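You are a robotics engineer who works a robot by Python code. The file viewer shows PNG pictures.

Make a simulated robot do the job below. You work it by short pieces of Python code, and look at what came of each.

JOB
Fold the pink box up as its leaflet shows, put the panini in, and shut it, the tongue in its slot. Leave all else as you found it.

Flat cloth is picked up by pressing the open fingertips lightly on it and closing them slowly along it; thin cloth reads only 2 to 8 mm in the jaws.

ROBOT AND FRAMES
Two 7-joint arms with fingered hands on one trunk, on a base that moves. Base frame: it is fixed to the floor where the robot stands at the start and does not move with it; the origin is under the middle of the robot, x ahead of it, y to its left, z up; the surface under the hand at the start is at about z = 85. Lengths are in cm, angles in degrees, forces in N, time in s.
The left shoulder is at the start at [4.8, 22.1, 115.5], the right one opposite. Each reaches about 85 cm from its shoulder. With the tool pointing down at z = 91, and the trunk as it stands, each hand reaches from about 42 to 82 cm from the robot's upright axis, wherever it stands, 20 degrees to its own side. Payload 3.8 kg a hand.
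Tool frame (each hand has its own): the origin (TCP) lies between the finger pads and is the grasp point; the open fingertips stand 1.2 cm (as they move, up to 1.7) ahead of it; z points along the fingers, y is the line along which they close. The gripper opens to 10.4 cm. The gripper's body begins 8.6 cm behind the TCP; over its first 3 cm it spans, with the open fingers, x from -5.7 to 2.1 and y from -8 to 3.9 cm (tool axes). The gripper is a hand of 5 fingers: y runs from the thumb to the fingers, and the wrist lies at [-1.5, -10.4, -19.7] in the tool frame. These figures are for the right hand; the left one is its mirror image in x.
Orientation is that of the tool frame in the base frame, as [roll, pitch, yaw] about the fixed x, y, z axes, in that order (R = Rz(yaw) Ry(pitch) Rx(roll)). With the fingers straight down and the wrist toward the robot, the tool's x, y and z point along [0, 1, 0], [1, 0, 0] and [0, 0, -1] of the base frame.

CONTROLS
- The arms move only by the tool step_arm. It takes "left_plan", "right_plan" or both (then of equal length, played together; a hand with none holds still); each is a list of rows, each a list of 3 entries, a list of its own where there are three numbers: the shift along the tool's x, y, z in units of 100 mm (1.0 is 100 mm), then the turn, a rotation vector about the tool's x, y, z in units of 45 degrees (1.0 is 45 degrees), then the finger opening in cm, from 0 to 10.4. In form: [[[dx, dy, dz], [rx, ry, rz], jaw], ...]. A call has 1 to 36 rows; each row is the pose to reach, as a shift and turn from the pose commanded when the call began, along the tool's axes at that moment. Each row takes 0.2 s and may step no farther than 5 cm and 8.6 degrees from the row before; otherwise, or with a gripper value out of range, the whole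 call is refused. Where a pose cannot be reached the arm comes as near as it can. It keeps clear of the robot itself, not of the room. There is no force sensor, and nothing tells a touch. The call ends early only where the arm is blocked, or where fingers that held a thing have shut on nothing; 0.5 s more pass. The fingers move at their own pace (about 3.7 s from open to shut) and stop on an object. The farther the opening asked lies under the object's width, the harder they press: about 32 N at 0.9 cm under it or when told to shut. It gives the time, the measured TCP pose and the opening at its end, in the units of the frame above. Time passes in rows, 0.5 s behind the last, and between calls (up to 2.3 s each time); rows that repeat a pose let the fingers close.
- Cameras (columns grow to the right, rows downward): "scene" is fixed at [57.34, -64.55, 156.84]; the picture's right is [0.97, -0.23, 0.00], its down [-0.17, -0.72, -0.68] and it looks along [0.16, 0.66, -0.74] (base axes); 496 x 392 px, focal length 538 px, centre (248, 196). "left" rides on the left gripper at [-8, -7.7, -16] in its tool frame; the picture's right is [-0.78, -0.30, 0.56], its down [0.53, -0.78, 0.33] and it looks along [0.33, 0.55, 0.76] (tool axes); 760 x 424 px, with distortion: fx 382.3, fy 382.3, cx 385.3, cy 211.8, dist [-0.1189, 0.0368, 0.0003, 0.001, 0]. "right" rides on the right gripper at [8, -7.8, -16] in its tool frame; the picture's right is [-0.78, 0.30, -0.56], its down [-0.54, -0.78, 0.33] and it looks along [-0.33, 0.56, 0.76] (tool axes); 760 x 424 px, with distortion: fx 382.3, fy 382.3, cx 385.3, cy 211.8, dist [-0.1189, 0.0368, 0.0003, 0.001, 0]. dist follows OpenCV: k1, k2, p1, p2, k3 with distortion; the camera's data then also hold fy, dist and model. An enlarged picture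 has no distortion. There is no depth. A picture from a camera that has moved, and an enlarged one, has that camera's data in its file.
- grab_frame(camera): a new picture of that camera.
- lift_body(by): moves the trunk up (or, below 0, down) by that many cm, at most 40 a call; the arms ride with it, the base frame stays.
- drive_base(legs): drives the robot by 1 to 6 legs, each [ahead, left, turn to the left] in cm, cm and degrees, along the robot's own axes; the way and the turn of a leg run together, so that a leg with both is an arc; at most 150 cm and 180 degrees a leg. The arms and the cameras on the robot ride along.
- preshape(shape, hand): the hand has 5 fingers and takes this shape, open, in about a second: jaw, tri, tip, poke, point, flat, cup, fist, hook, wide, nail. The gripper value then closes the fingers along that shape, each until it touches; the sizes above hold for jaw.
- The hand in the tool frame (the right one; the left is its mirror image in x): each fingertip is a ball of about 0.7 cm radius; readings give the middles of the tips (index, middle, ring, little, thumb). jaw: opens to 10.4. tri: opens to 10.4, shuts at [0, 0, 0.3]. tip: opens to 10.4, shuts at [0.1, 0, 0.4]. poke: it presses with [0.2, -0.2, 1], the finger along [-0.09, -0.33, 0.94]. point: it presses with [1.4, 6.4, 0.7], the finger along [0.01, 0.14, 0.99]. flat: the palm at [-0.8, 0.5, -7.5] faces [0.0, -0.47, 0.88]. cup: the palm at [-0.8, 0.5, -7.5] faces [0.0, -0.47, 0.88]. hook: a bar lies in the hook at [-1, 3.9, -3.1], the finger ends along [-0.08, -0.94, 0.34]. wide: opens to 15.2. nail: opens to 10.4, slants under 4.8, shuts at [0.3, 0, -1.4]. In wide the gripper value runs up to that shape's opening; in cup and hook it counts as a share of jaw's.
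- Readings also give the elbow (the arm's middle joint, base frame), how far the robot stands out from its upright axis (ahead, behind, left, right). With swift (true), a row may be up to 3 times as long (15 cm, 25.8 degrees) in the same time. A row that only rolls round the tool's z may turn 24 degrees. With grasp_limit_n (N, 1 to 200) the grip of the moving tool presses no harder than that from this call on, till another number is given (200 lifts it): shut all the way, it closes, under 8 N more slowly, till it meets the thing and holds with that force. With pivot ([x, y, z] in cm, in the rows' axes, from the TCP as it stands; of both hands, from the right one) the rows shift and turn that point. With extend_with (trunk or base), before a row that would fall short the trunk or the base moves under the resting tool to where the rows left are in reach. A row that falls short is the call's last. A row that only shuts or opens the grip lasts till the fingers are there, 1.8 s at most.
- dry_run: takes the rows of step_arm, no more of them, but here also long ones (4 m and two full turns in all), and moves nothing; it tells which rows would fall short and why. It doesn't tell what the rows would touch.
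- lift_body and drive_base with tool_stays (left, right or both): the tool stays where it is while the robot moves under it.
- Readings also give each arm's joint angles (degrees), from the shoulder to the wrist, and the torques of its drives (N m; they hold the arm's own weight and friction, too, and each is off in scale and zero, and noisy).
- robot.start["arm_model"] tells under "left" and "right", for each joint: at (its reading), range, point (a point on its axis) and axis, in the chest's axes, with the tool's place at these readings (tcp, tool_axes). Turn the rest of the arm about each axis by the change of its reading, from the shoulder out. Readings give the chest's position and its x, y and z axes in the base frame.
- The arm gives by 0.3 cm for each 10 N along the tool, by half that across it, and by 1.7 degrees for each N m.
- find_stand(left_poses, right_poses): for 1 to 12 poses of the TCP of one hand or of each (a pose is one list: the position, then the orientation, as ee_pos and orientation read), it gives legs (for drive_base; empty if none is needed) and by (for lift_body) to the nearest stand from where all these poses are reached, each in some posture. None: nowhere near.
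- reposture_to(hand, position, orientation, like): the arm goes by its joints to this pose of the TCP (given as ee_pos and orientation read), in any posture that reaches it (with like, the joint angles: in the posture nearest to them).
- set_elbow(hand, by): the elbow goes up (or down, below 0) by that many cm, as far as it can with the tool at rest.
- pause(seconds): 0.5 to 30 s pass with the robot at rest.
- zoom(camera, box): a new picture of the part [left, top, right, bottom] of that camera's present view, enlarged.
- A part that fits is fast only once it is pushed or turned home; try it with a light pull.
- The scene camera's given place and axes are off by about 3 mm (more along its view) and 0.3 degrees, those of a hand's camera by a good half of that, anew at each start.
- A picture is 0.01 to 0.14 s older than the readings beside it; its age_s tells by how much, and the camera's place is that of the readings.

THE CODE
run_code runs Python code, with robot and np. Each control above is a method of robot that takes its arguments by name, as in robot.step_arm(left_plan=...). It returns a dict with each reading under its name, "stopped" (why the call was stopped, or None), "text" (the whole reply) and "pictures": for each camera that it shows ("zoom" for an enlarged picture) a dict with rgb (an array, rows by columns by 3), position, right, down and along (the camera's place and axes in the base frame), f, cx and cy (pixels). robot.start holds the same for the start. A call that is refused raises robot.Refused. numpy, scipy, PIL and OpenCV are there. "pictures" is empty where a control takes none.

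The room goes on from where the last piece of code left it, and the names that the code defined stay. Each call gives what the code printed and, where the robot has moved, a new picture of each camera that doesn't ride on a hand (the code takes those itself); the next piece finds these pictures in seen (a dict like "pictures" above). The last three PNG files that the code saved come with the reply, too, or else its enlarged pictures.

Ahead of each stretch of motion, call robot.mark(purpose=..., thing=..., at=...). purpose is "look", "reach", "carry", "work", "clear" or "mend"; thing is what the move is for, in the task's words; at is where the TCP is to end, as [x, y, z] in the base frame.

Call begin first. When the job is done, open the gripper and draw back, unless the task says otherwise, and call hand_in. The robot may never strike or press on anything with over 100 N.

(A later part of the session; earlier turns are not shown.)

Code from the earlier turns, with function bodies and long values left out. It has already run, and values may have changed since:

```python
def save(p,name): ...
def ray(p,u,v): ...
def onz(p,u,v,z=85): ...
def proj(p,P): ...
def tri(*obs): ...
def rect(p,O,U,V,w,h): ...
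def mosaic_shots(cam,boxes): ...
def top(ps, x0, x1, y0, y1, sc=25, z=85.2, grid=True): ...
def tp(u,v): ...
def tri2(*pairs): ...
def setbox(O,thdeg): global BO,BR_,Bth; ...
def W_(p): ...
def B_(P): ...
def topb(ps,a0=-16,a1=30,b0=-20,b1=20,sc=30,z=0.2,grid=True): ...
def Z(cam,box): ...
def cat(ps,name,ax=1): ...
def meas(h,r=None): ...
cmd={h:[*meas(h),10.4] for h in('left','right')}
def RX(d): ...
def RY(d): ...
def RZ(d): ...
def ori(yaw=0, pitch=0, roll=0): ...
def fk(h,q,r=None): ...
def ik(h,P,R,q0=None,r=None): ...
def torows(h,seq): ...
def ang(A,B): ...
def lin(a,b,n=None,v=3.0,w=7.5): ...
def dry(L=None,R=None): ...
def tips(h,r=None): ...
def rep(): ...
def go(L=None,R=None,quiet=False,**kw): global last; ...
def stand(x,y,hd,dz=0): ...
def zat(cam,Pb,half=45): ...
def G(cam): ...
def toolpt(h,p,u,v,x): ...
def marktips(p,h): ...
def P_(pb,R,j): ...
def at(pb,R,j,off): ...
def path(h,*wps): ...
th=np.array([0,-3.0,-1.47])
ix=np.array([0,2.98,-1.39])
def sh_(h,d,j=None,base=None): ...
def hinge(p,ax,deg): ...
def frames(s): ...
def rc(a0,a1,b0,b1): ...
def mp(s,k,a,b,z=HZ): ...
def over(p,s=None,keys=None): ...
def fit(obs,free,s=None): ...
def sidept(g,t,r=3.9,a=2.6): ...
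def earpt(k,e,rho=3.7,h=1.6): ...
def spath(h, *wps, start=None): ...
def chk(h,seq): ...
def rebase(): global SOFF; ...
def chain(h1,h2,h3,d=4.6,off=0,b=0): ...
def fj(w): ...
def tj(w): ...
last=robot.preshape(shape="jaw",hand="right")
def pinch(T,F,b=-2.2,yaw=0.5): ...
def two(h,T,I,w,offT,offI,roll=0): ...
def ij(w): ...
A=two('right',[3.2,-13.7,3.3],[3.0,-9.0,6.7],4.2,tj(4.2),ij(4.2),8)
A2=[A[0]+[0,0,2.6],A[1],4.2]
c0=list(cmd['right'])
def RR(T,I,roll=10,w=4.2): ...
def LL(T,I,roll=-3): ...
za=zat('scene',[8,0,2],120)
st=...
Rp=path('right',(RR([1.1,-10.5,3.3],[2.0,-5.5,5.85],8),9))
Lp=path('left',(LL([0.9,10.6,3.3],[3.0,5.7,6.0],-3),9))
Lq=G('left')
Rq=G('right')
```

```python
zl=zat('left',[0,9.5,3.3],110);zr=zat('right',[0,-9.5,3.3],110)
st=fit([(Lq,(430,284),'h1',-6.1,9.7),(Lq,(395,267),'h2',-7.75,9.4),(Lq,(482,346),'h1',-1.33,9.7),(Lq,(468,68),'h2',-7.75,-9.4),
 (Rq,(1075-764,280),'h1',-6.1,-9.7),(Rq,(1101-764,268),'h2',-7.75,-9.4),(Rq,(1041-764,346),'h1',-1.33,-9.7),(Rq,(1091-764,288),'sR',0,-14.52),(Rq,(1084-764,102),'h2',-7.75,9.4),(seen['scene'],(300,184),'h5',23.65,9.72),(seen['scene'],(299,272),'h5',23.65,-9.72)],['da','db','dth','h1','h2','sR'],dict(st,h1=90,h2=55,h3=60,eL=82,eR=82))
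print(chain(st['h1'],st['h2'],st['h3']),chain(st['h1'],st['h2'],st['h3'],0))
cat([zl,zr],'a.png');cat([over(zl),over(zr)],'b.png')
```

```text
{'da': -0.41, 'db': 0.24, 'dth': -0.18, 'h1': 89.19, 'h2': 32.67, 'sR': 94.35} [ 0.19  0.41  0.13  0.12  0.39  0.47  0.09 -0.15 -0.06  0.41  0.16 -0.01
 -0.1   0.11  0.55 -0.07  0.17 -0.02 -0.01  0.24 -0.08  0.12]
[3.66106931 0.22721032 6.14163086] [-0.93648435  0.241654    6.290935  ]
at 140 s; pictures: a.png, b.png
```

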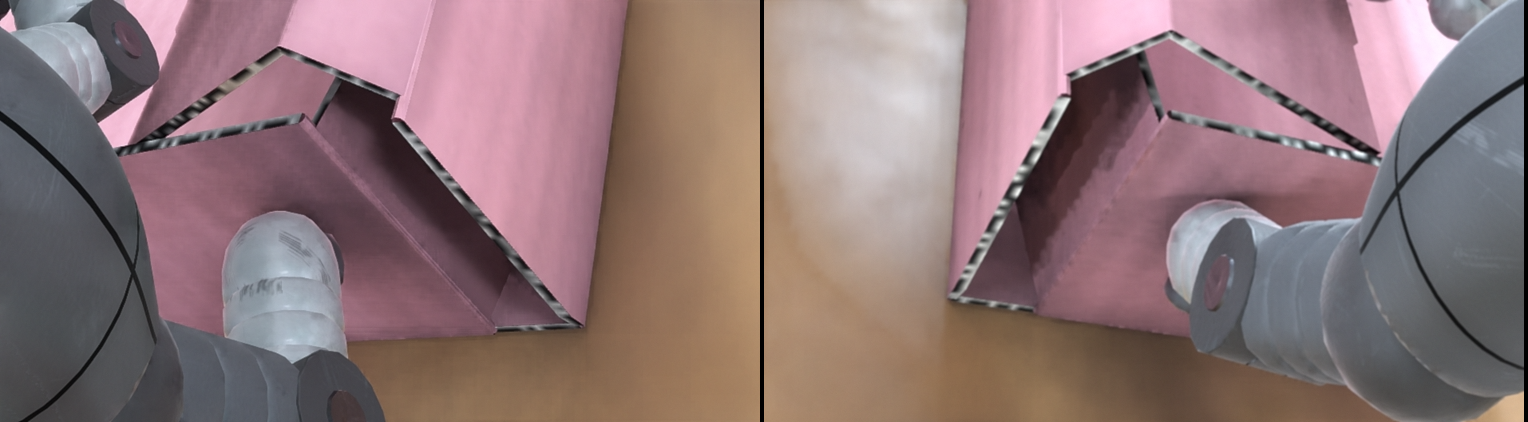

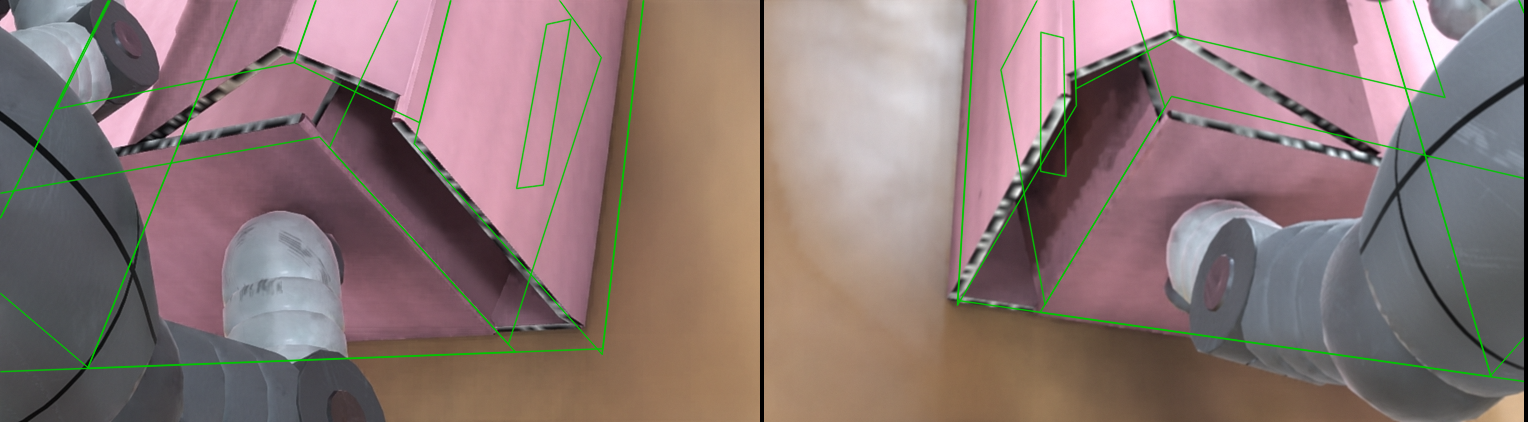

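```python
Lp=spath('left',(LL([0.8,10.6,3.7],[1.6,5.9,7.1]),3),(LL([0.55,10.6,3.9],[-1.3,6.1,7.5]),5),(LL([0.55,10.6,3.7],[-0.9,5.8,6.6]),3),(LL([0.55,10.6,3.5],[-0.45,5.5,5.85]),3))
Rp=[cmd['right']]*8+path('right',(RR([1.0,-10.5,3.3],[3.0,-5.4,4.6],10),6))
chk('left',Lp);chk('right',Rp)
q=last['left_joint angles']
for p in Lp[1::2]:
    q,e,el=ik('left',p[0],p[1],q);print(q,e,el)
robot.mark(purpose="work",thing="top of the pink box's front wall",at=Lp[-1][0].tolist())
go(Lp,Rp)
print(tips('right').round(2))
Lq=G('left');Rq=G('right');zl=zat('left',[0,9.5,3.3],110);zr=zat('right',[0,-9.5,3.3],110)
cat([Lq,Rq],'a.png');cat([zl,zr],'b.png')
```

```text
left 14 max step 0.54 max turn 6.4
right 14 max step 0.13 max turn 2.84
[ 32.  31. -14.  87. 102. -80. -68.] 0.0 [34. 34. 94.]
[ 38.  29. -16.  77. 106. -91. -76.] 0.0 [36. 32. 95.]
[  46.   26.  -20.   66.  108. -103.  -82.] 0.0 [39. 30. 96.]
[  55.   21.  -25.   53.  107. -115.  -90.] 0.0 [42. 27. 99.]
[  52.   24.  -24.   60.  105. -110.  -86.] 0.0 [41. 28. 98.]
[  50.   25.  -24.   66.  103. -106.  -83.] 0.0 [40. 29. 98.]
[  48.   27.  -24.   72.  100. -102.  -79.] 0.0 [40. 30. 97.]
t 143.3 stopped None
left tcp(box) [-0.18  7.33  3.67] err [-0.02 -0.01  0.23] ang 0.3 w 4.47 idx [-0.64  5.31  6.22] th [ 0.44 10.74  3.73]
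   q [50.9, 32.4, -32.9, 72.1, 108.0, -97.2, -80.6] tq [16.78, 3.34, 6.95, 4.42, 0.59, 0.41, 0.09]
   tips [[-0.12, 2.96, -1.43], [0.86, -0.51, -4.71], [2.49, -0.7, -5.49], [3.59, -0.76, -6.04], [-0.13, -3.11, -1.52]]
right tcp(box) [ 2.35 -8.13  4.28] err [ 0.03 -0.04  0.07] ang 0.34 w 4.11 idx [ 2.98 -5.32  4.62] th [  1.01 -10.64   3.32]
   q [41.4, 33.0, -36.2, 104.2, 71.1, -64.0, -14.2] tq [15.88, 1.41, 3.73, 4.13, 0.4, 0.92, -0.04]
   tips [[0.68, 2.78, 0.46], [-1.1, 2.88, 0.36], [-2.77, 2.91, 0.14], [-4.16, 3.12, -1.27], [-0.04, -2.99, 0.26]]
[[  2.98  -5.32   4.62]
 [  4.61  -6.01   4.4 ]
 [  6.12  -6.75   4.3 ]
 [  7.55  -7.57   5.44]
 [  1.01 -10.64   3.32]]
at 143 s; pictures: scene, a.png, b.png
```

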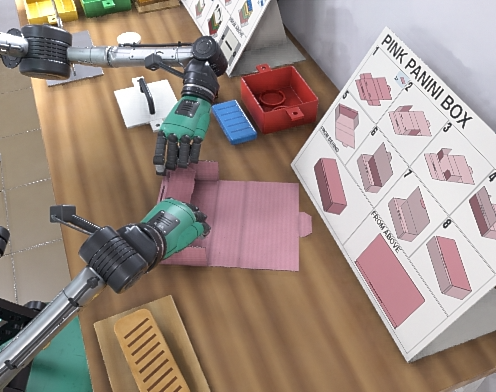

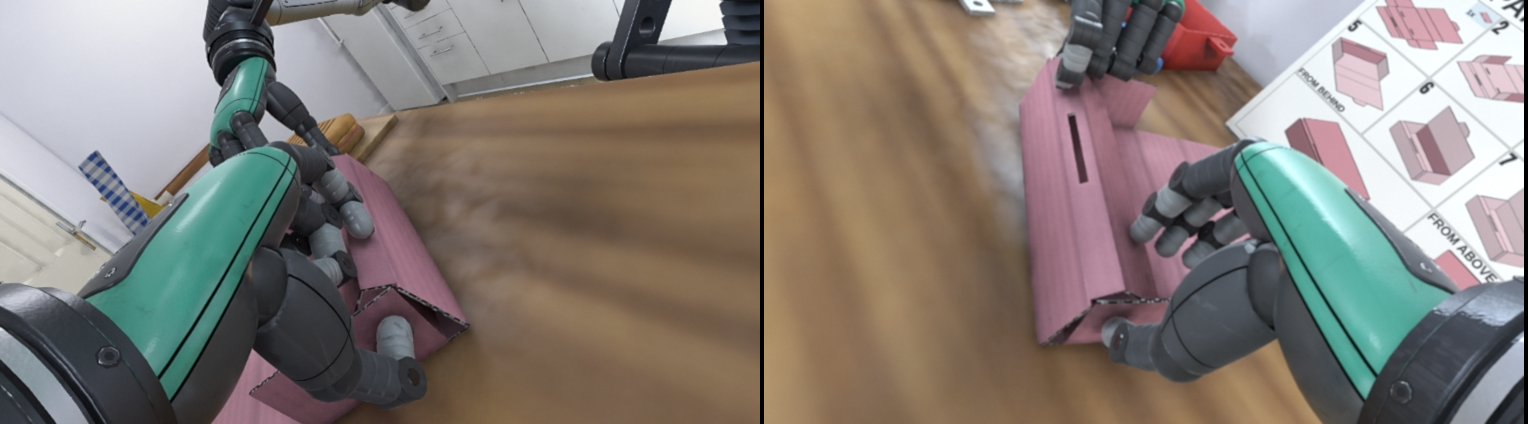

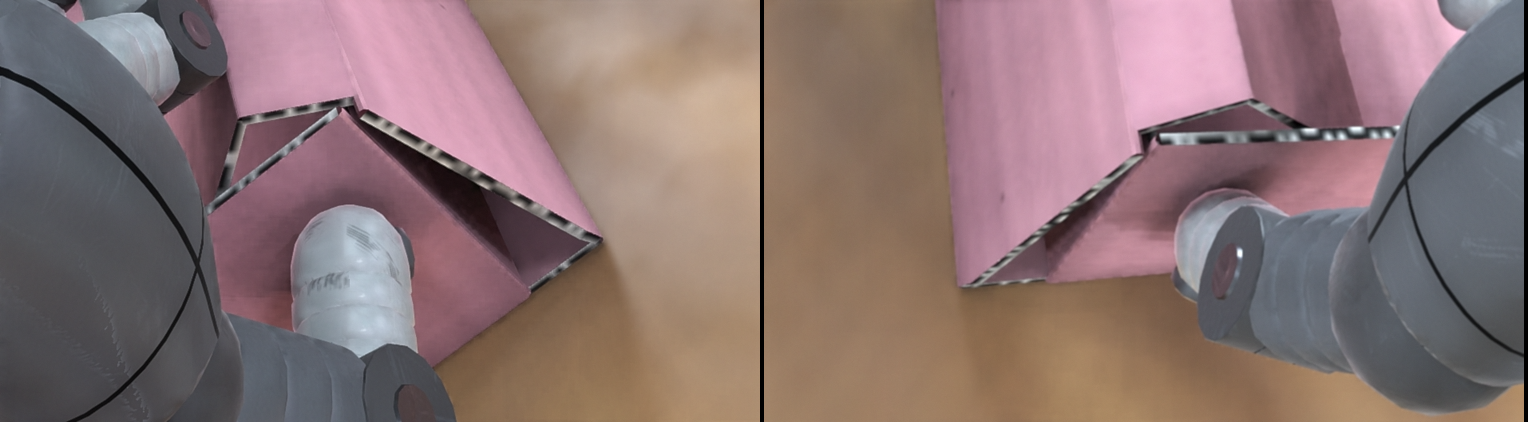

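```python
Rp=spath('right',(RR([0.9,-10.5,3.3],[3.0,-5.4,3.3],12),3),(RR([0.7,-10.5,3.3],[2.2,-5.2,2.35],15),3),(RR([0.55,-10.5,3.3],[0.75,-5.1,2.15],16),4));chk('right',Rp)
robot.mark(purpose="work",thing="inner front wall of the pink box",at=Rp[-1][0].tolist())
go(path('left',(sh_('left',[-0.3,0,0.15]),8)),Rp)
print(last['text'][-600:]);print(tips('right').round(2))
Lq=G('left');Rq=G('right');zl=zat('left',[0,9.5,3.3],110);zr=zat('right',[0,-9.5,3.3],110)
cat([Lq,Rq],'a.png');cat([zl,zr],'b.png');cat([zat('scene',[1,3,3],60)],'c.png')
```

```text
right 10 max step 0.27 max turn 4.51
t 145.8 stopped None
left tcp(box) [-0.5   7.36  3.65] err [-0.03  0.02  0.06] ang 0.3 w 4.44 idx [-0.95  5.3   6.2 ] th [ 0.13 10.66  3.77]
   q [50.6, 32.7, -32.7, 72.9, 108.1, -97.2, -80.2] tq [17.99, 2.28, 7.17, 4.67, 1.2, 0.36, -0.03]
   tips [[-0.11, 2.99, -1.41], [0.86, -0.51, -4.71], [2.49, -0.7, -5.49], [3.59, -0.76, -6.04], [-0.11, -2.99, -1.53]]
right tcp(box) [ 0.96 -7.52  2.99] err [-0.07  0.15  0.07] ang 0.21 w 4.31 idx [ 0.67 -4.76  2.15] th [  0.51 -10.5    3.28]
   q [61.2, 19.7, -49.0, 82.4, 74.3, -91.7, -21.7] tq [20.4, -1.15, 4.12, 3.55, 0.53, 0.74, 0.1]
   tips [[0.61, 2.81, 0.41], [-1.1, 2.88, 0.36], [-2.77, 2.91, 0.14], [-4.16, 3.12, -1.27], [-0.08, -3.0, 0.35]]
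, 2.91, 0.14], [-4.16, 3.12, -1.27], [-0.08, -3.0, 0.35]]
right_joint angles: [61.2, 19.7, -49.0, 82.4, 74.3, -91.7, -21.7]
right_joint torques: [20.4, -1.15, 4.12, 3.55, 0.53, 0.74, 0.1]
right_elbow: [30.8, -33.62, 100.41]
left joints allow a turn about the tool's z of: [90.0, -240.0]
right joints allow a turn about the tool's z of: [170.0, -60.0]
trunk travel left (down, up): [-23.3, 22.4]
robot x, y, heading: [8.83, 1.85, -12.0]
stands out: [61.3, 38.9, 44.1, 37.7]
chest position: [9.78, 1.47, 116.03]
chest axes: [[0.97, -0.2048, -0.131], [0.2065, 0.9784, -0.0001], [0.1282, -0.027, 0.9914]]
[[  0.67  -4.76   2.15]
 [  2.32  -5.02   1.76]
 [  3.97  -5.28   1.54]
 [  5.72  -5.11   2.48]
 [  0.51 -10.5    3.28]]
at 146 s; pictures: scene, a.png, b.png, c.png
```

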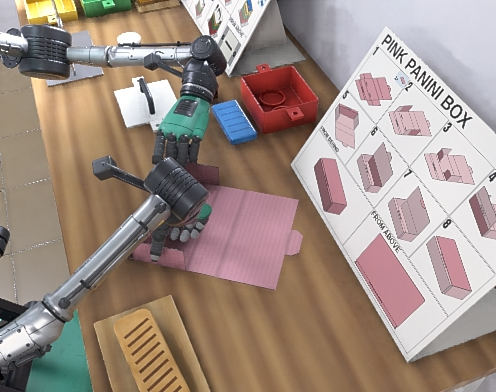

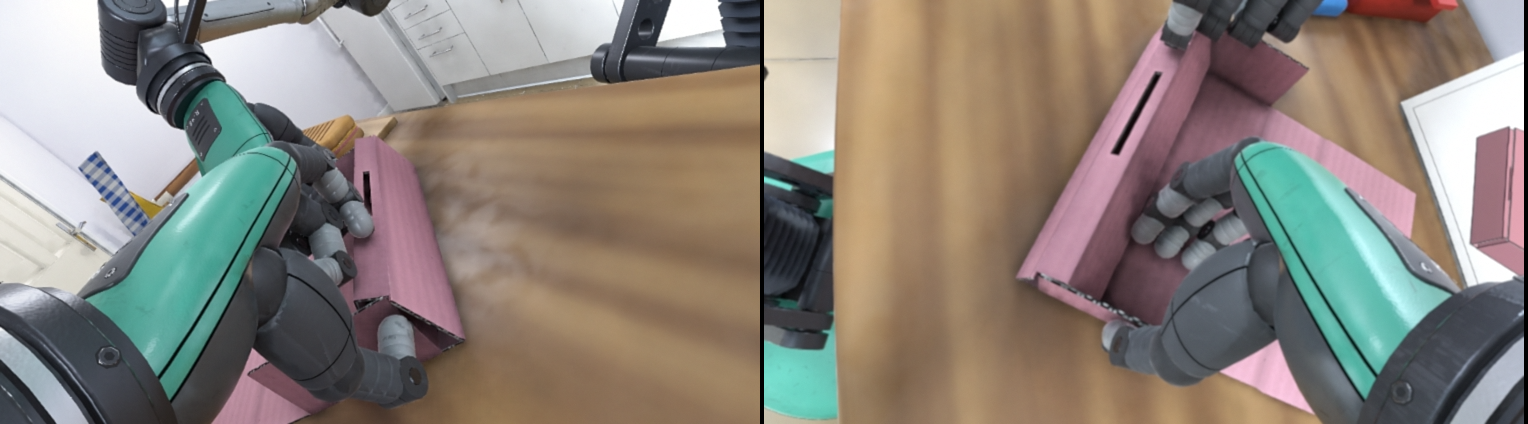

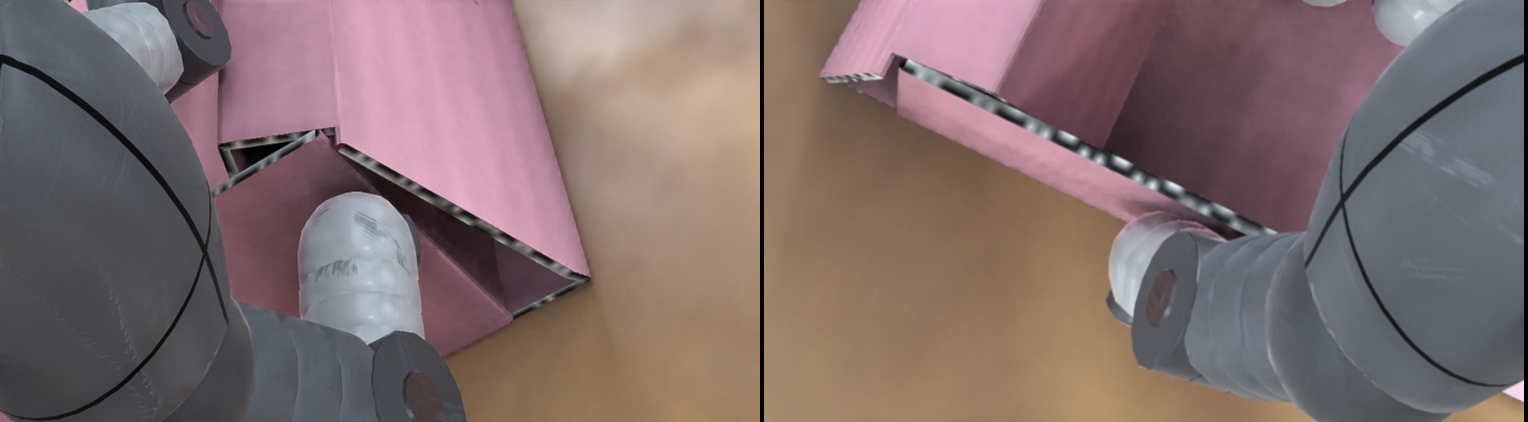

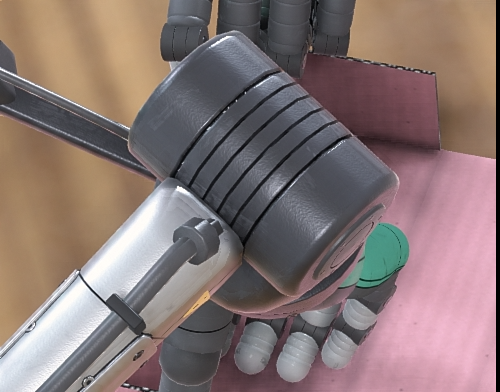

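```python
za=zat('scene',[15,0,0],90);zr2=zat('right',[1,3,1],130)
st=fit([(zl,(342,147),'h1',-6.1,9.7),(zl,(225,147),'h2',-7.75,9.4),(zl,(586,278),'h1',-1.33,9.7),(zl,(319,132),'sL',0,14.52),(Lq,(248,372),'sL',8.92,14.52),
 (zr,(882-764,76),'h1',-6.1,-9.7),(zr,(826-764,78),'h1',-1.33,-9.7),(zr,(903-764,66),'sR',0,-14.52),(zr,(996-764,92),'h2',-7.75,-9.4),(Rq,(1308-764,68),'sL',8.92,14.52),(Rq,(1273-764,106),'base',8.92,9.62),(seen['scene'],(298.5,200),'h5',23.65,9.72),(seen['scene'],(276,289),'h5',23.65,-9.72)],['da','db','dth','h1','h2','sR','sL'],dict(st,h1=104,h2=66,h3=80,eL=89,eR=89,dth=-7))
for h3 in (70,80,90): print(h3,chain(st['h1'],st['h2'],h3),chain(st['h1'],st['h2'],h3,0))
cat([zr2,over(zr2)],'a.png');cat([over(zl),over(zr)],'b.png');cat([over(za)],'c.png')
```

```text
{'da': -2.04, 'db': 0.6, 'dth': -9.97, 'h1': 103.43, 'h2': 39.63, 'sR': 91.14, 'sL': 93.37} [ 0.25  0.1   0.1  -0.05  0.37  0.23  0.19 -0.01  0.04  0.21  0.13  0.05
  0.09  0.09  0.15  0.08  0.05  0.02  0.22  0.3  -0.12  0.12 -0.11  0.08
 -0.18  0.16]
70 [ 2.83713244 -0.25733722  3.24179764] [-0.95990644  0.41013343  5.7511758 ]
80 [ 2.35027839 -0.17175454  2.61046205] [-0.95990644  0.41013343  5.7511758 ]
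90 [ 1.76284605 -0.06849148  2.07455546] [-0.95990644  0.41013343  5.7511758 ]
at 146 s; pictures: a.png, b.png, c.png
```

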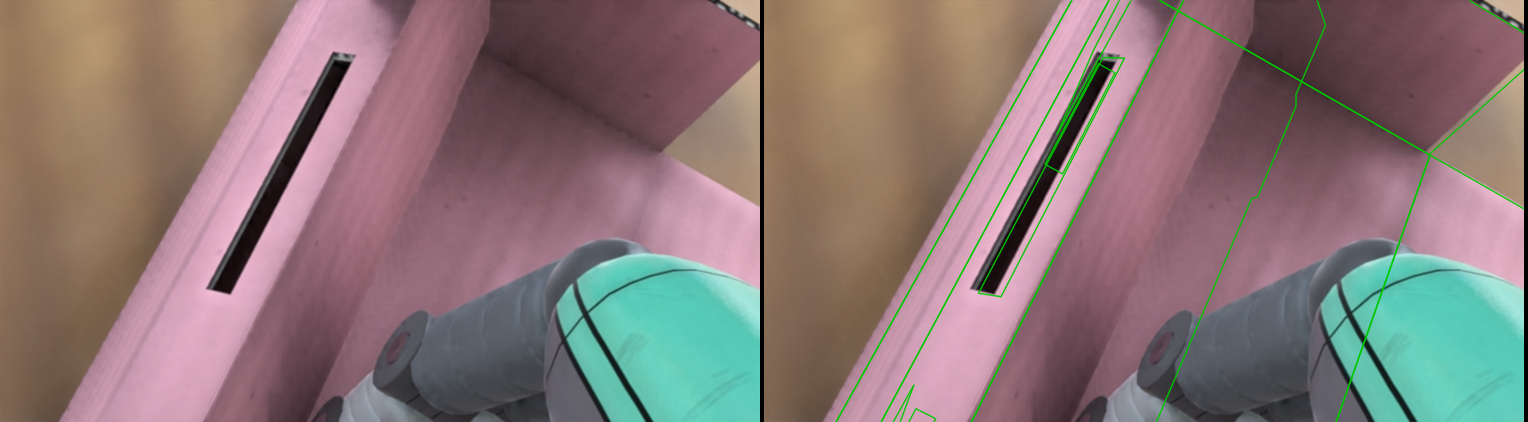

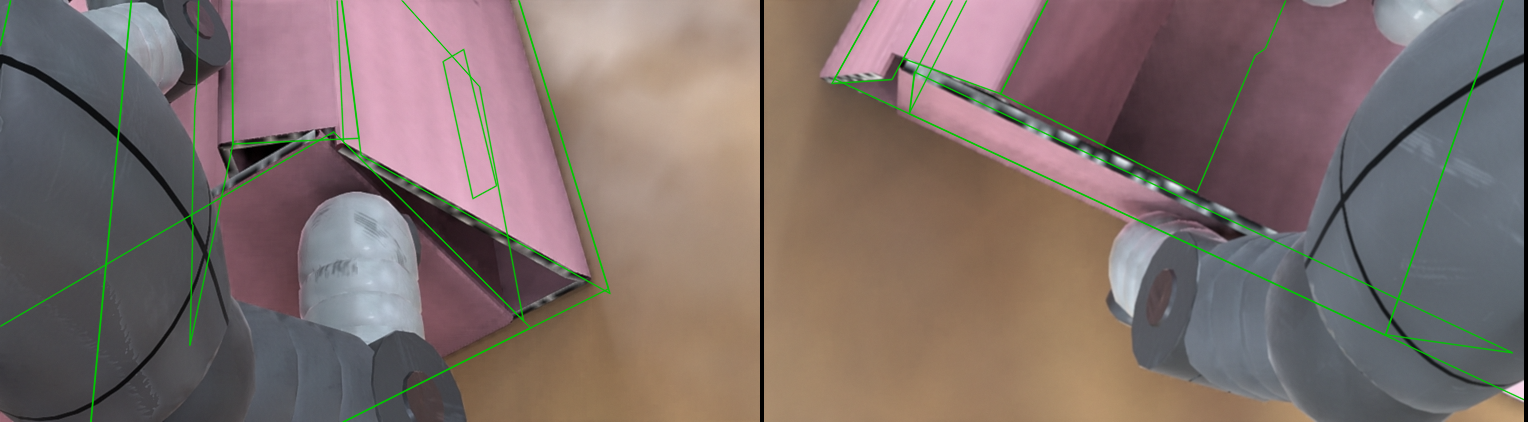

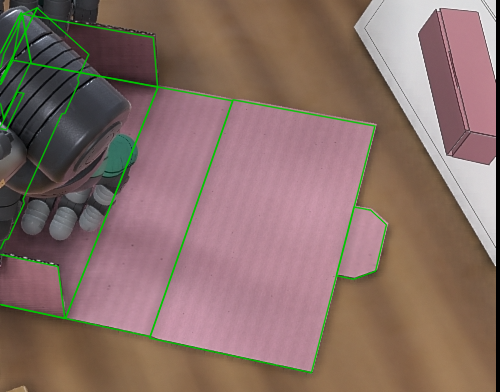

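```python
st['h3']=105;rebase();print(tips('left')[[0,4]].round(2),tips('right').round(2))
Lp=spath('left',(LL([0.55,10.2,3.8],[0.85,4.8,6.4]),2),(LL([0.55,10.1,3.55],[0.85,4.6,5.6]),3))
Rp=spath('right',(RR([4.45,-10.35,3.3],[3.6,-4.8,2.15],16),5))
robot.mark(purpose="work",thing="inner front wall of the pink box",at=Lp[-1][0].tolist())
Rp+=spath('right',(RR([4.45,-10.3,3.3],[2.0,-5.2,2.0],17),6),start=Rp[-1])
chk('left',Lp);chk('right',Rp)
go(Lp,Rp)
print(tips('right').round(2))
st.update(h2=58,h3=108)
Lq=G('left');Rq=G('right');zl=zat('left',[0,9.5,3.3],110);zr=zat('right',[0,-9.5,3.3],110)
cat([over(Lq),over(Rq)],'a.png');cat([zl,zr],'b.png');cat([Lq,Rq],'c.png')
```

```text
[[ 0.26  4.81  6.2 ]
 [ 0.39 10.28  3.77]] [[  3.6   -4.81   2.15]
 [  5.26  -4.78   1.76]
 [  6.93  -4.75   1.54]
 [  8.63  -4.28   2.48]
 [  4.43 -10.49   3.28]]
left 5 max step 0.31 max turn 2.25
right 11 max step 0.14 max turn 2.8
t 148.5 stopped None
left tcp(box) [0.54 6.91 3.62] err [-0.12  0.13  0.35] ang 0.58 w 4.46 idx [0.66 4.77 6.02] th [ 0.31 10.24  3.94]
   q [49.0, 34.6, -32.4, 78.0, 105.4, -92.8, -75.3] tq [15.47, 1.74, 5.11, 3.97, 0.34, 0.62, -0.05]
   tips [[-0.07, 2.88, -1.44], [0.86, -0.51, -4.71], [2.49, -0.7, -5.49], [3.59, -0.76, -6.04], [-0.11, -2.99, -1.53]]
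right tcp(box) [ 3.44 -7.71  2.83] err [-0.13 -0.13 -0.03] ang 0.39 w 4.28 idx [ 1.9  -5.41  1.95] th [  4.21 -10.59   3.29]
   q [64.7, 15.5, -51.8, 75.6, 77.9, -98.1, -37.4] tq [21.2, -3.46, 3.75, 4.02, 1.08, 0.69, -0.03]
   tips [[0.61, 2.81, 0.41], [-1.1, 2.88, 0.36], [-2.77, 2.91, 0.14], [-4.16, 3.12, -1.27], [0.13, -3.0, 0.3]]
[[  1.9   -5.41   1.95]
 [  3.48  -4.9    1.53]
 [  5.07  -4.38   1.29]
 [  6.55  -3.41   2.19]
 [  4.21 -10.59   3.29]]
at 149 s; pictures: scene, a.png, b.png, c.png
```

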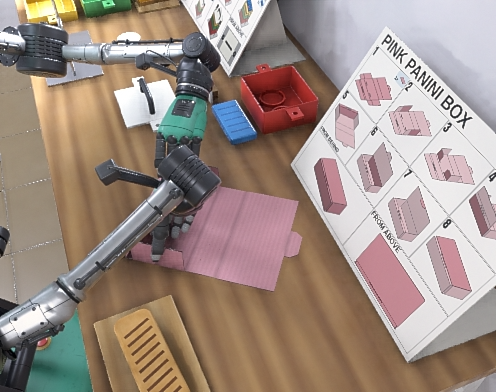

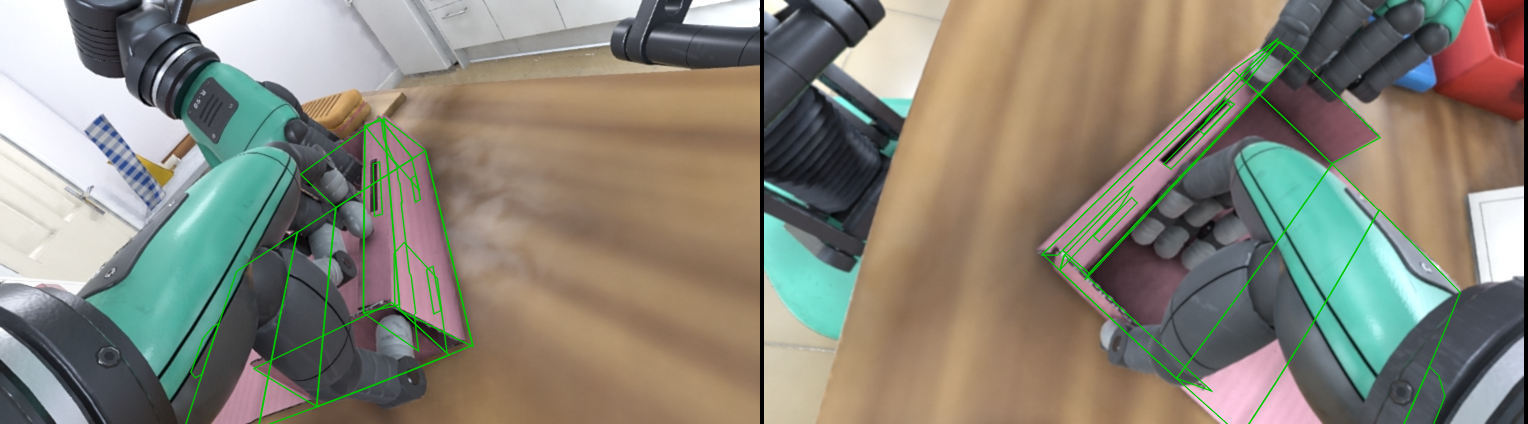

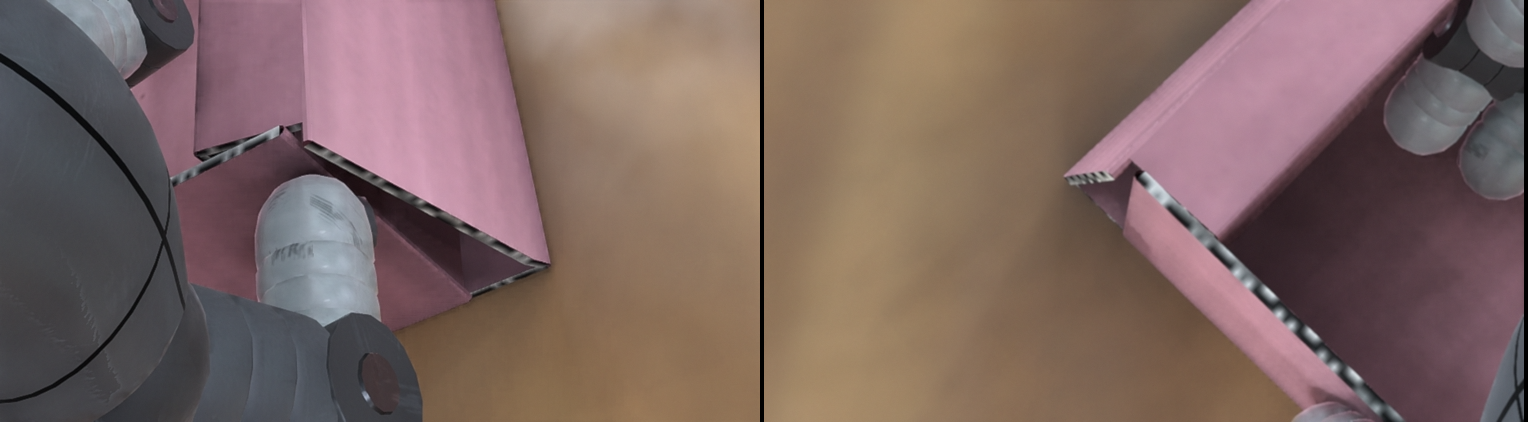

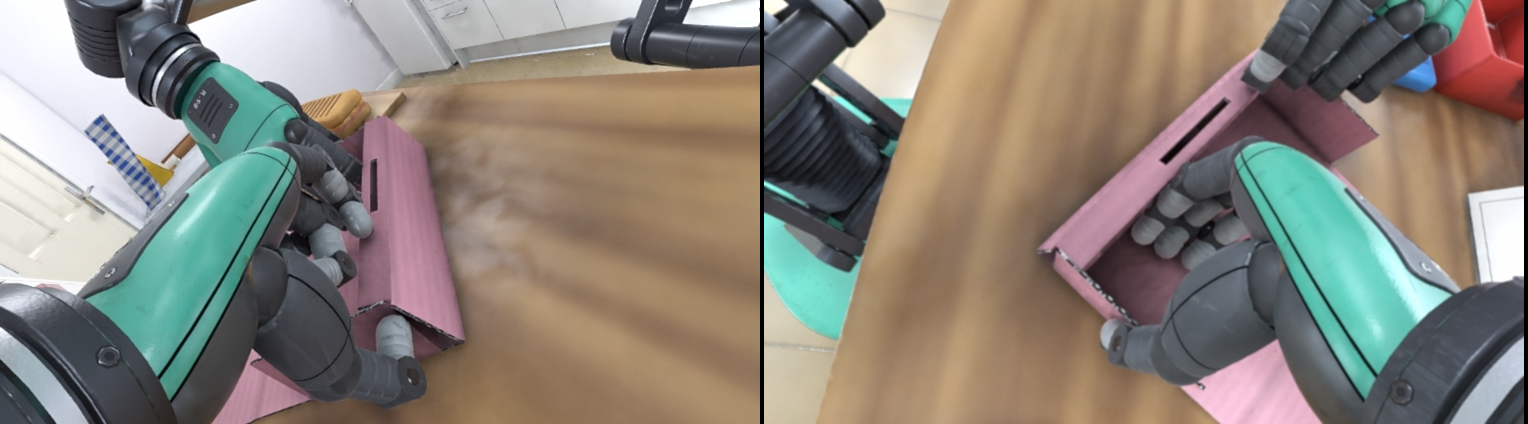

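```python
Rp=spath('right',(RR([3.6,-10.8,3.3],[1.9,-5.3,2.1],18),2),(RR([0.9,-10.8,3.3],[1.6,-5.1,2.1],19),4),(RR([0.3,-10.8,3.3],[1.05,-5.1,2.1],19),4))
Lp=[cmd['left']]*6+path('left',(LL([0.55,10.1,3.55],[0.5,4.6,5.6]),4))
chk('right',Rp)
go(Lp,Rp)
print(tips('right').round(2))
Lq=G('left');Rq=G('right');zl=zat('left',[0,9.5,3.3],110);zr=zat('right',[0.5,-6,1.5],100);zr2=zat('right',[0.5,4,1.5],100)
cat([over(Lq),over(Rq)],'a.png');cat([zl,zr],'b.png');cat([zr2,over(zr2)],'c.png')
```

```text
right 10 max step 0.43 max turn 6.1
t 151.2 stopped None
left tcp(box) [0.52 6.66 3.65] err [ 0.07 -0.11  0.38] ang 0.37 w 4.69 idx [0.49 4.28 5.99] th [ 0.48 10.12  3.91]
   q [50.9, 33.2, -33.5, 75.5, 105.6, -96.0, -77.8] tq [16.25, 3.24, 6.22, 4.58, 0.14, 0.39, -0.17]
   tips [[-0.06, 3.07, -1.31], [0.86, -0.51, -4.71], [2.49, -0.7, -5.49], [3.59, -0.76, -6.04], [-0.16, -3.12, -1.5]]
right tcp(box) [ 0.92 -8.04  2.9 ] err [-0.13 -0.   -0.01] ang 0.19 w 4.35 idx [ 0.88 -5.21  2.06] th [  0.08 -10.79   3.31]
   q [54.9, 25.4, -47.6, 96.1, 70.9, -87.7, -1.2] tq [19.03, -1.42, 4.15, 3.48, 0.52, 0.81, 0.02]
   tips [[0.61, 2.86, 0.43], [-1.1, 2.88, 0.36], [-2.77, 2.91, 0.14], [-4.16, 3.12, -1.27], [0.1, -2.89, 0.27]]
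[[  0.88  -5.21   2.06]
 [  2.46  -5.67   1.61]
 [  4.07  -6.09   1.32]
 [  5.86  -6.11   2.17]
 [  0.08 -10.79   3.31]]
at 151 s; pictures: scene, a.png, b.png, c.png
```

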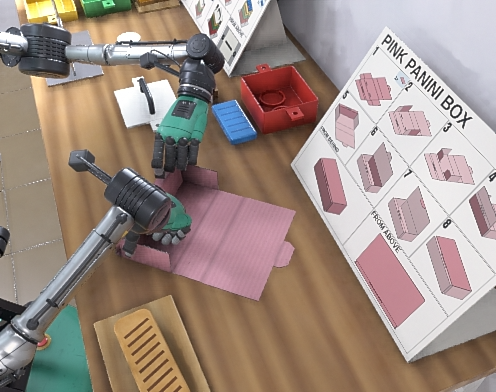

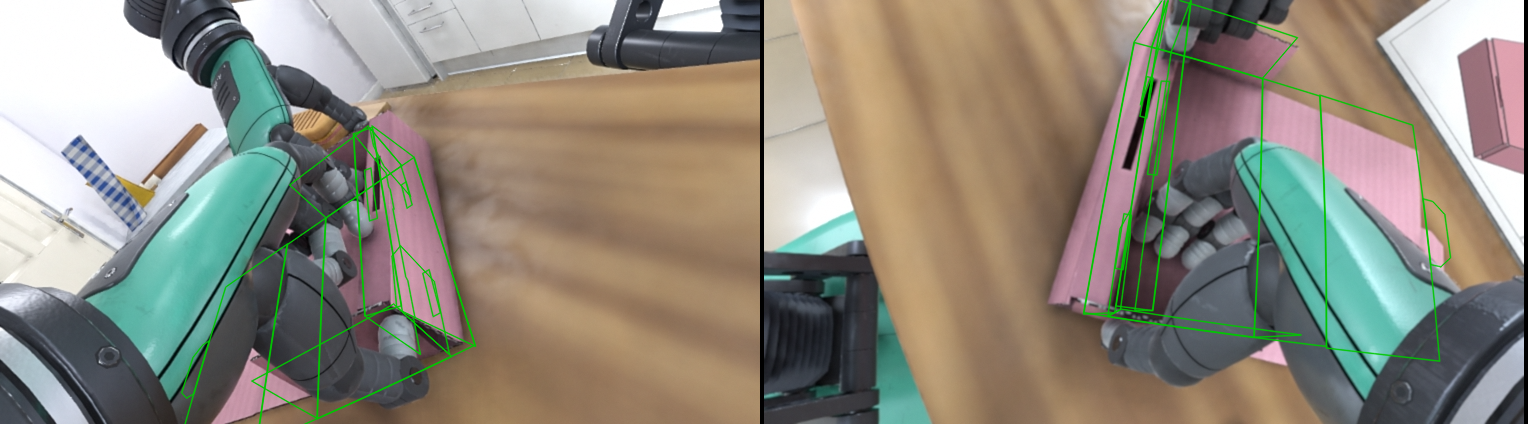

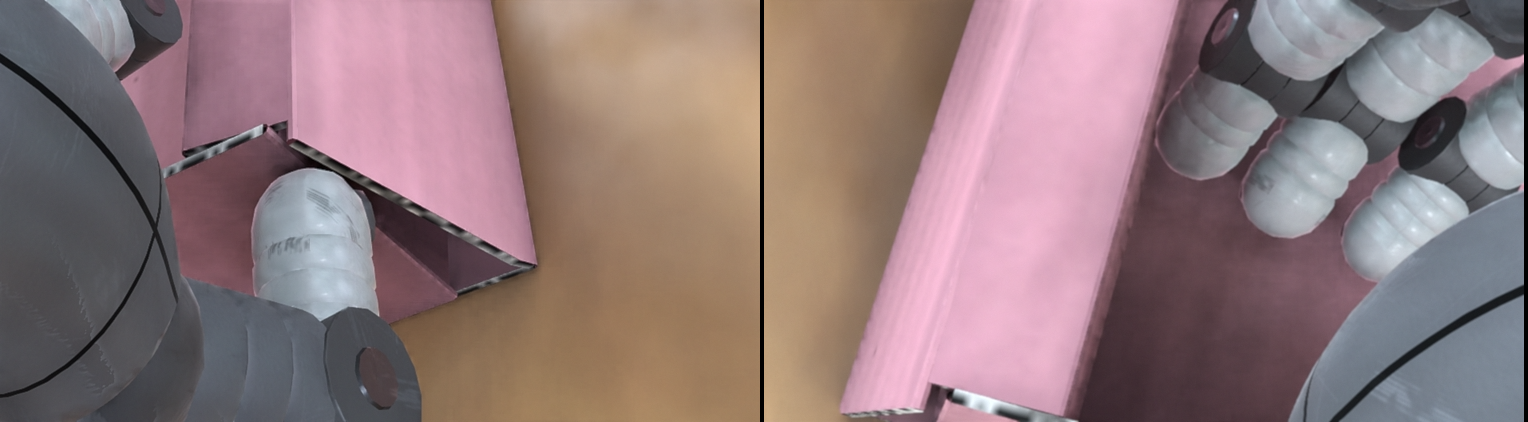

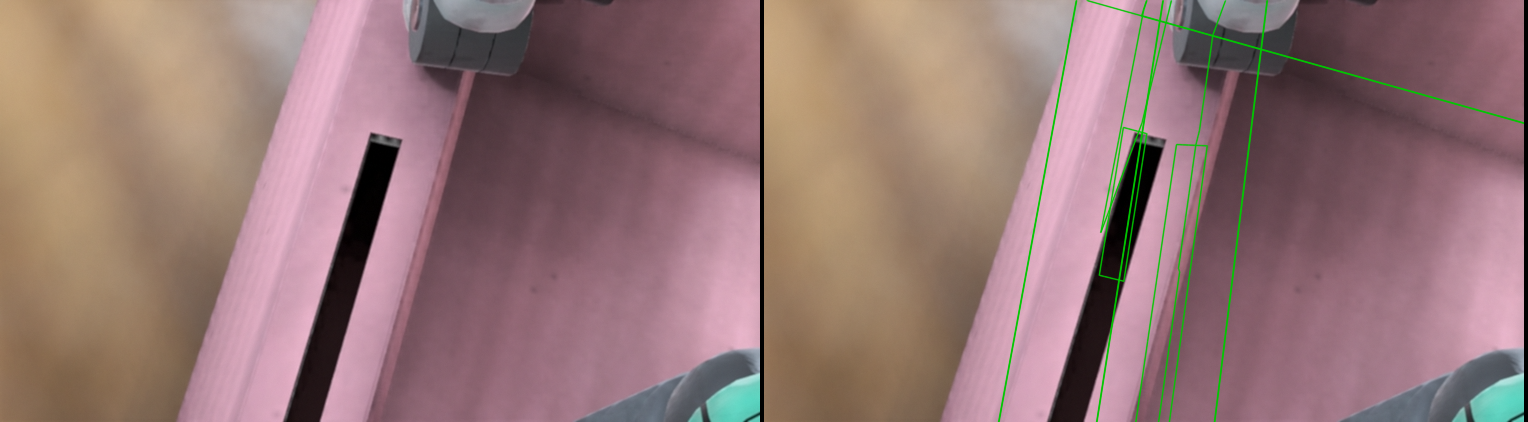

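```python
za=zat('scene',[13,-2,0],100);
st=fit([(zl,(292,143),'h1',-6.1,9.7),(zl,(186,154),'h2',-7.75,9.4),(zl,(532,266),'h1',-1.33,9.7),(zl,(266,128),'sL',0,14.52),
 (zr,(921-764,411),'h1',-6.1,-9.7),(zr,(846-764,414),'h1',-1.33,-9.7),(zr,(950-764,395),'sR',0,-14.52),(Rq,(1298-764,45),'sL',8.92,14.52),(Rq,(1268-764,87),'base',8.92,9.62),(seen['scene'],(294.5,210),'h5',23.65,9.72),(seen['scene'],(259.5,300.5),'h5',23.65,-9.72),(zr2,(386,138),'h2',-6.88,2.88)],['da','db','dth','h1','h2','sR','sL'],dict(st,dth=-7))
rebase();print(BO,Bth,chain(st['h1'],st['h2'],100,0));print(tips('left')[[0,4]].round(2),tips('right').round(2))
cat([over(zl),over(zr)],'b.png');cat([over(za),over(zr2)],'c.png')
for yw,p in((0,0),(10,0),(10,10),(15,5),(20,5)):
    print(yw,p,ik('right',W_([0.3,-3,2]),ori(yw,p),[35,0,-47,108,-10,-103,49]))
```

```text
{'da': -0.8, 'db': -0.08, 'dth': -6.14, 'h1': 102.71, 'h2': 52.02, 'sR': 92.04, 'sL': 91.02} [ 0.31  0.16  0.07 -0.04  0.43  0.29  0.27  0.2   0.13  0.06  0.07  0.09
  0.15  0.05  0.13  0.21 -0.35  0.24  0.27  0.23 -0.05  0.07  0.07  0.  ]
[54.77061567 -1.17260546 85.        ] -33.6 [1.21158375 0.         5.47747598]
[[ 0.82  4.48  5.99]
 [ 0.18 10.27  3.91]] [[  2.21  -4.92   2.06]
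 [  3.84  -5.21   1.61]
 [  5.48  -5.46   1.32]
 [  7.27  -5.28   2.17]
 [  2.02 -10.55   3.31]]
0 0 (array([  33.,   -4.,  -49.,  106.,  -20., -112.,   61.]), 0.0, array([ 24., -20.,  90.]))
10 0 (array([  32.,   -1.,  -49.,  110.,  -15., -108.,   54.]), 0.0, array([ 23., -21.,  90.]))
10 10 (array([  31.,    3.,  -55.,  113.,  -23., -103.,   58.]), 0.0, array([ 22., -23.,  90.]))
15 5 (array([  31.,    3.,  -52.,  113.,  -16., -103.,   53.]), 0.0, array([ 22., -23.,  90.]))
20 5 (array([  31.,    5.,  -51.,  115.,  -12., -100.,   49.]), 0.0, array([ 22., -24.,  90.]))
at 151 s; pictures: b.png, c.png
```

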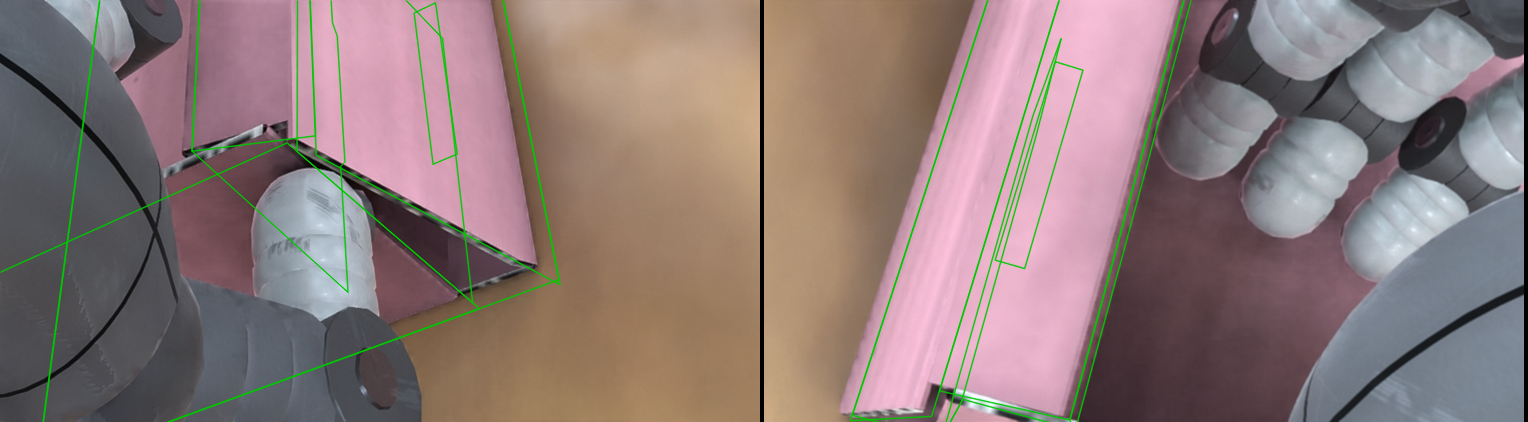

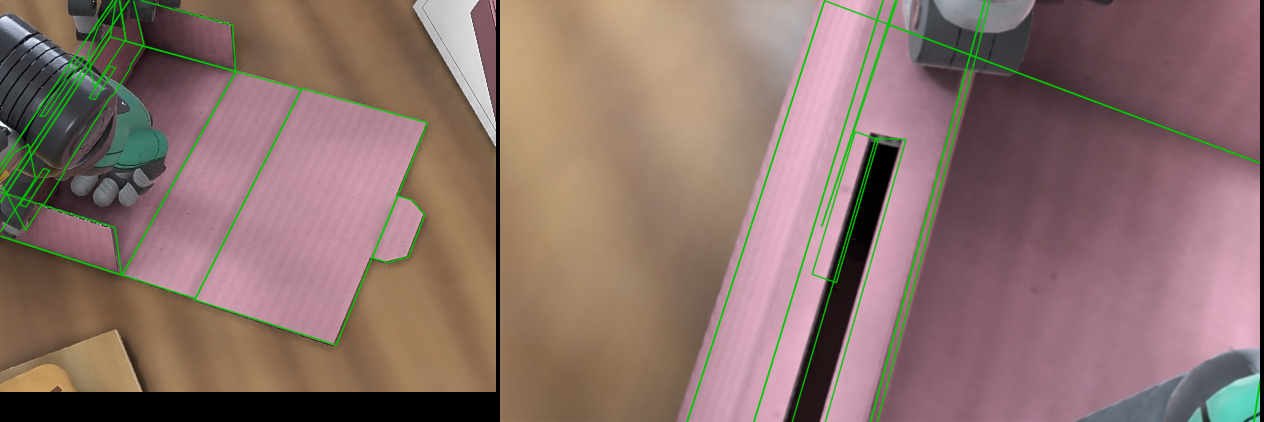

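```python
Pa=pinch((-2.6,5.0),(4.4,7.0),b=-2.9,yaw=6)
Rp=spath('right',(RR([3.4,-11.3,4.2],[4.2,-5.6,3.6],16),2),(RR([3.0,-11.2,7.0],[4.8,-5.7,7.0],10),2),(Pa,9),(pinch((-2.3,2.2),(4.4,3.9),b=-2.9,yaw=3),3),(pinch((-1.95,2.0),(3.7,2.7),b=-2.9,yaw=3),3),(pinch((-1.85,1.9),(2.3,2.0),b=-2.9,yaw=3),4),(pinch((-1.85,1.9),(1.35,2.0),b=-2.9,yaw=3),3))
Rp+=[Rp[-1]]*2
chk('right',Rp)
robot.mark(purpose="work",thing="inner front wall of the pink box",at=Rp[-1][0].tolist())
go(None,Rp,grasp_limit_n=14)
print(tips('right').round(2))
st.update(h2=55,h3=125)
Lq=G('left');Rq=G('right');zl=zat('left',[0,9.5,3.3],110);za=zat('scene',[2,-5,3],55)
cat([over(Lq),over(Rq)],'a.png');cat([Lq,Rq],'b.png');cat([za,over(za)],'c.png')
```

```text
right 28 max step 1.79 max turn 7.11
t 157.3 stopped None
left tcp(box) [0.39 6.83 3.42] err [-0.12 -0.12  0.15] ang 0.39 w 4.59 idx [0.59 4.55 5.84] th [ 0.06 10.14  3.71]
   q [50.8, 33.2, -33.5, 75.6, 105.5, -95.9, -77.8] tq [16.04, 4.23, 6.72, 4.47, 0.45, 0.18, 0.06]
   tips [[-0.09, 3.02, -1.41], [0.86, -0.51, -4.71], [2.49, -0.7, -5.49], [3.59, -0.76, -6.04], [-0.08, -2.99, -1.49]]
right tcp(box) [-0.26 -2.8   2.13] err [-0.04  0.01 -0.1 ] ang 0.3 w 2.22 idx [ 1.43 -2.13  1.95] th [-1.34 -2.9   1.99]
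   q [44.7, 5.4, -61.2, 108.8, -4.3, -113.8, 74.5] tq [15.18, -3.64, 2.97, 3.93, -0.64, 0.51, 0.05]
   tips [[0.59, 1.71, 0.26], [-1.04, 1.71, 0.34], [-2.67, 2.17, 0.04], [-4.25, 1.86, -1.24], [-0.05, -1.08, 0.09]]
[[ 1.43 -2.13  1.95]
 [ 1.51 -3.76  1.87]
 [ 2.03 -5.36  2.18]
 [ 1.74 -6.96  3.44]
 [-1.34 -2.9   1.99]]
at 157 s; pictures: scene, a.png, b.png, c.png
```

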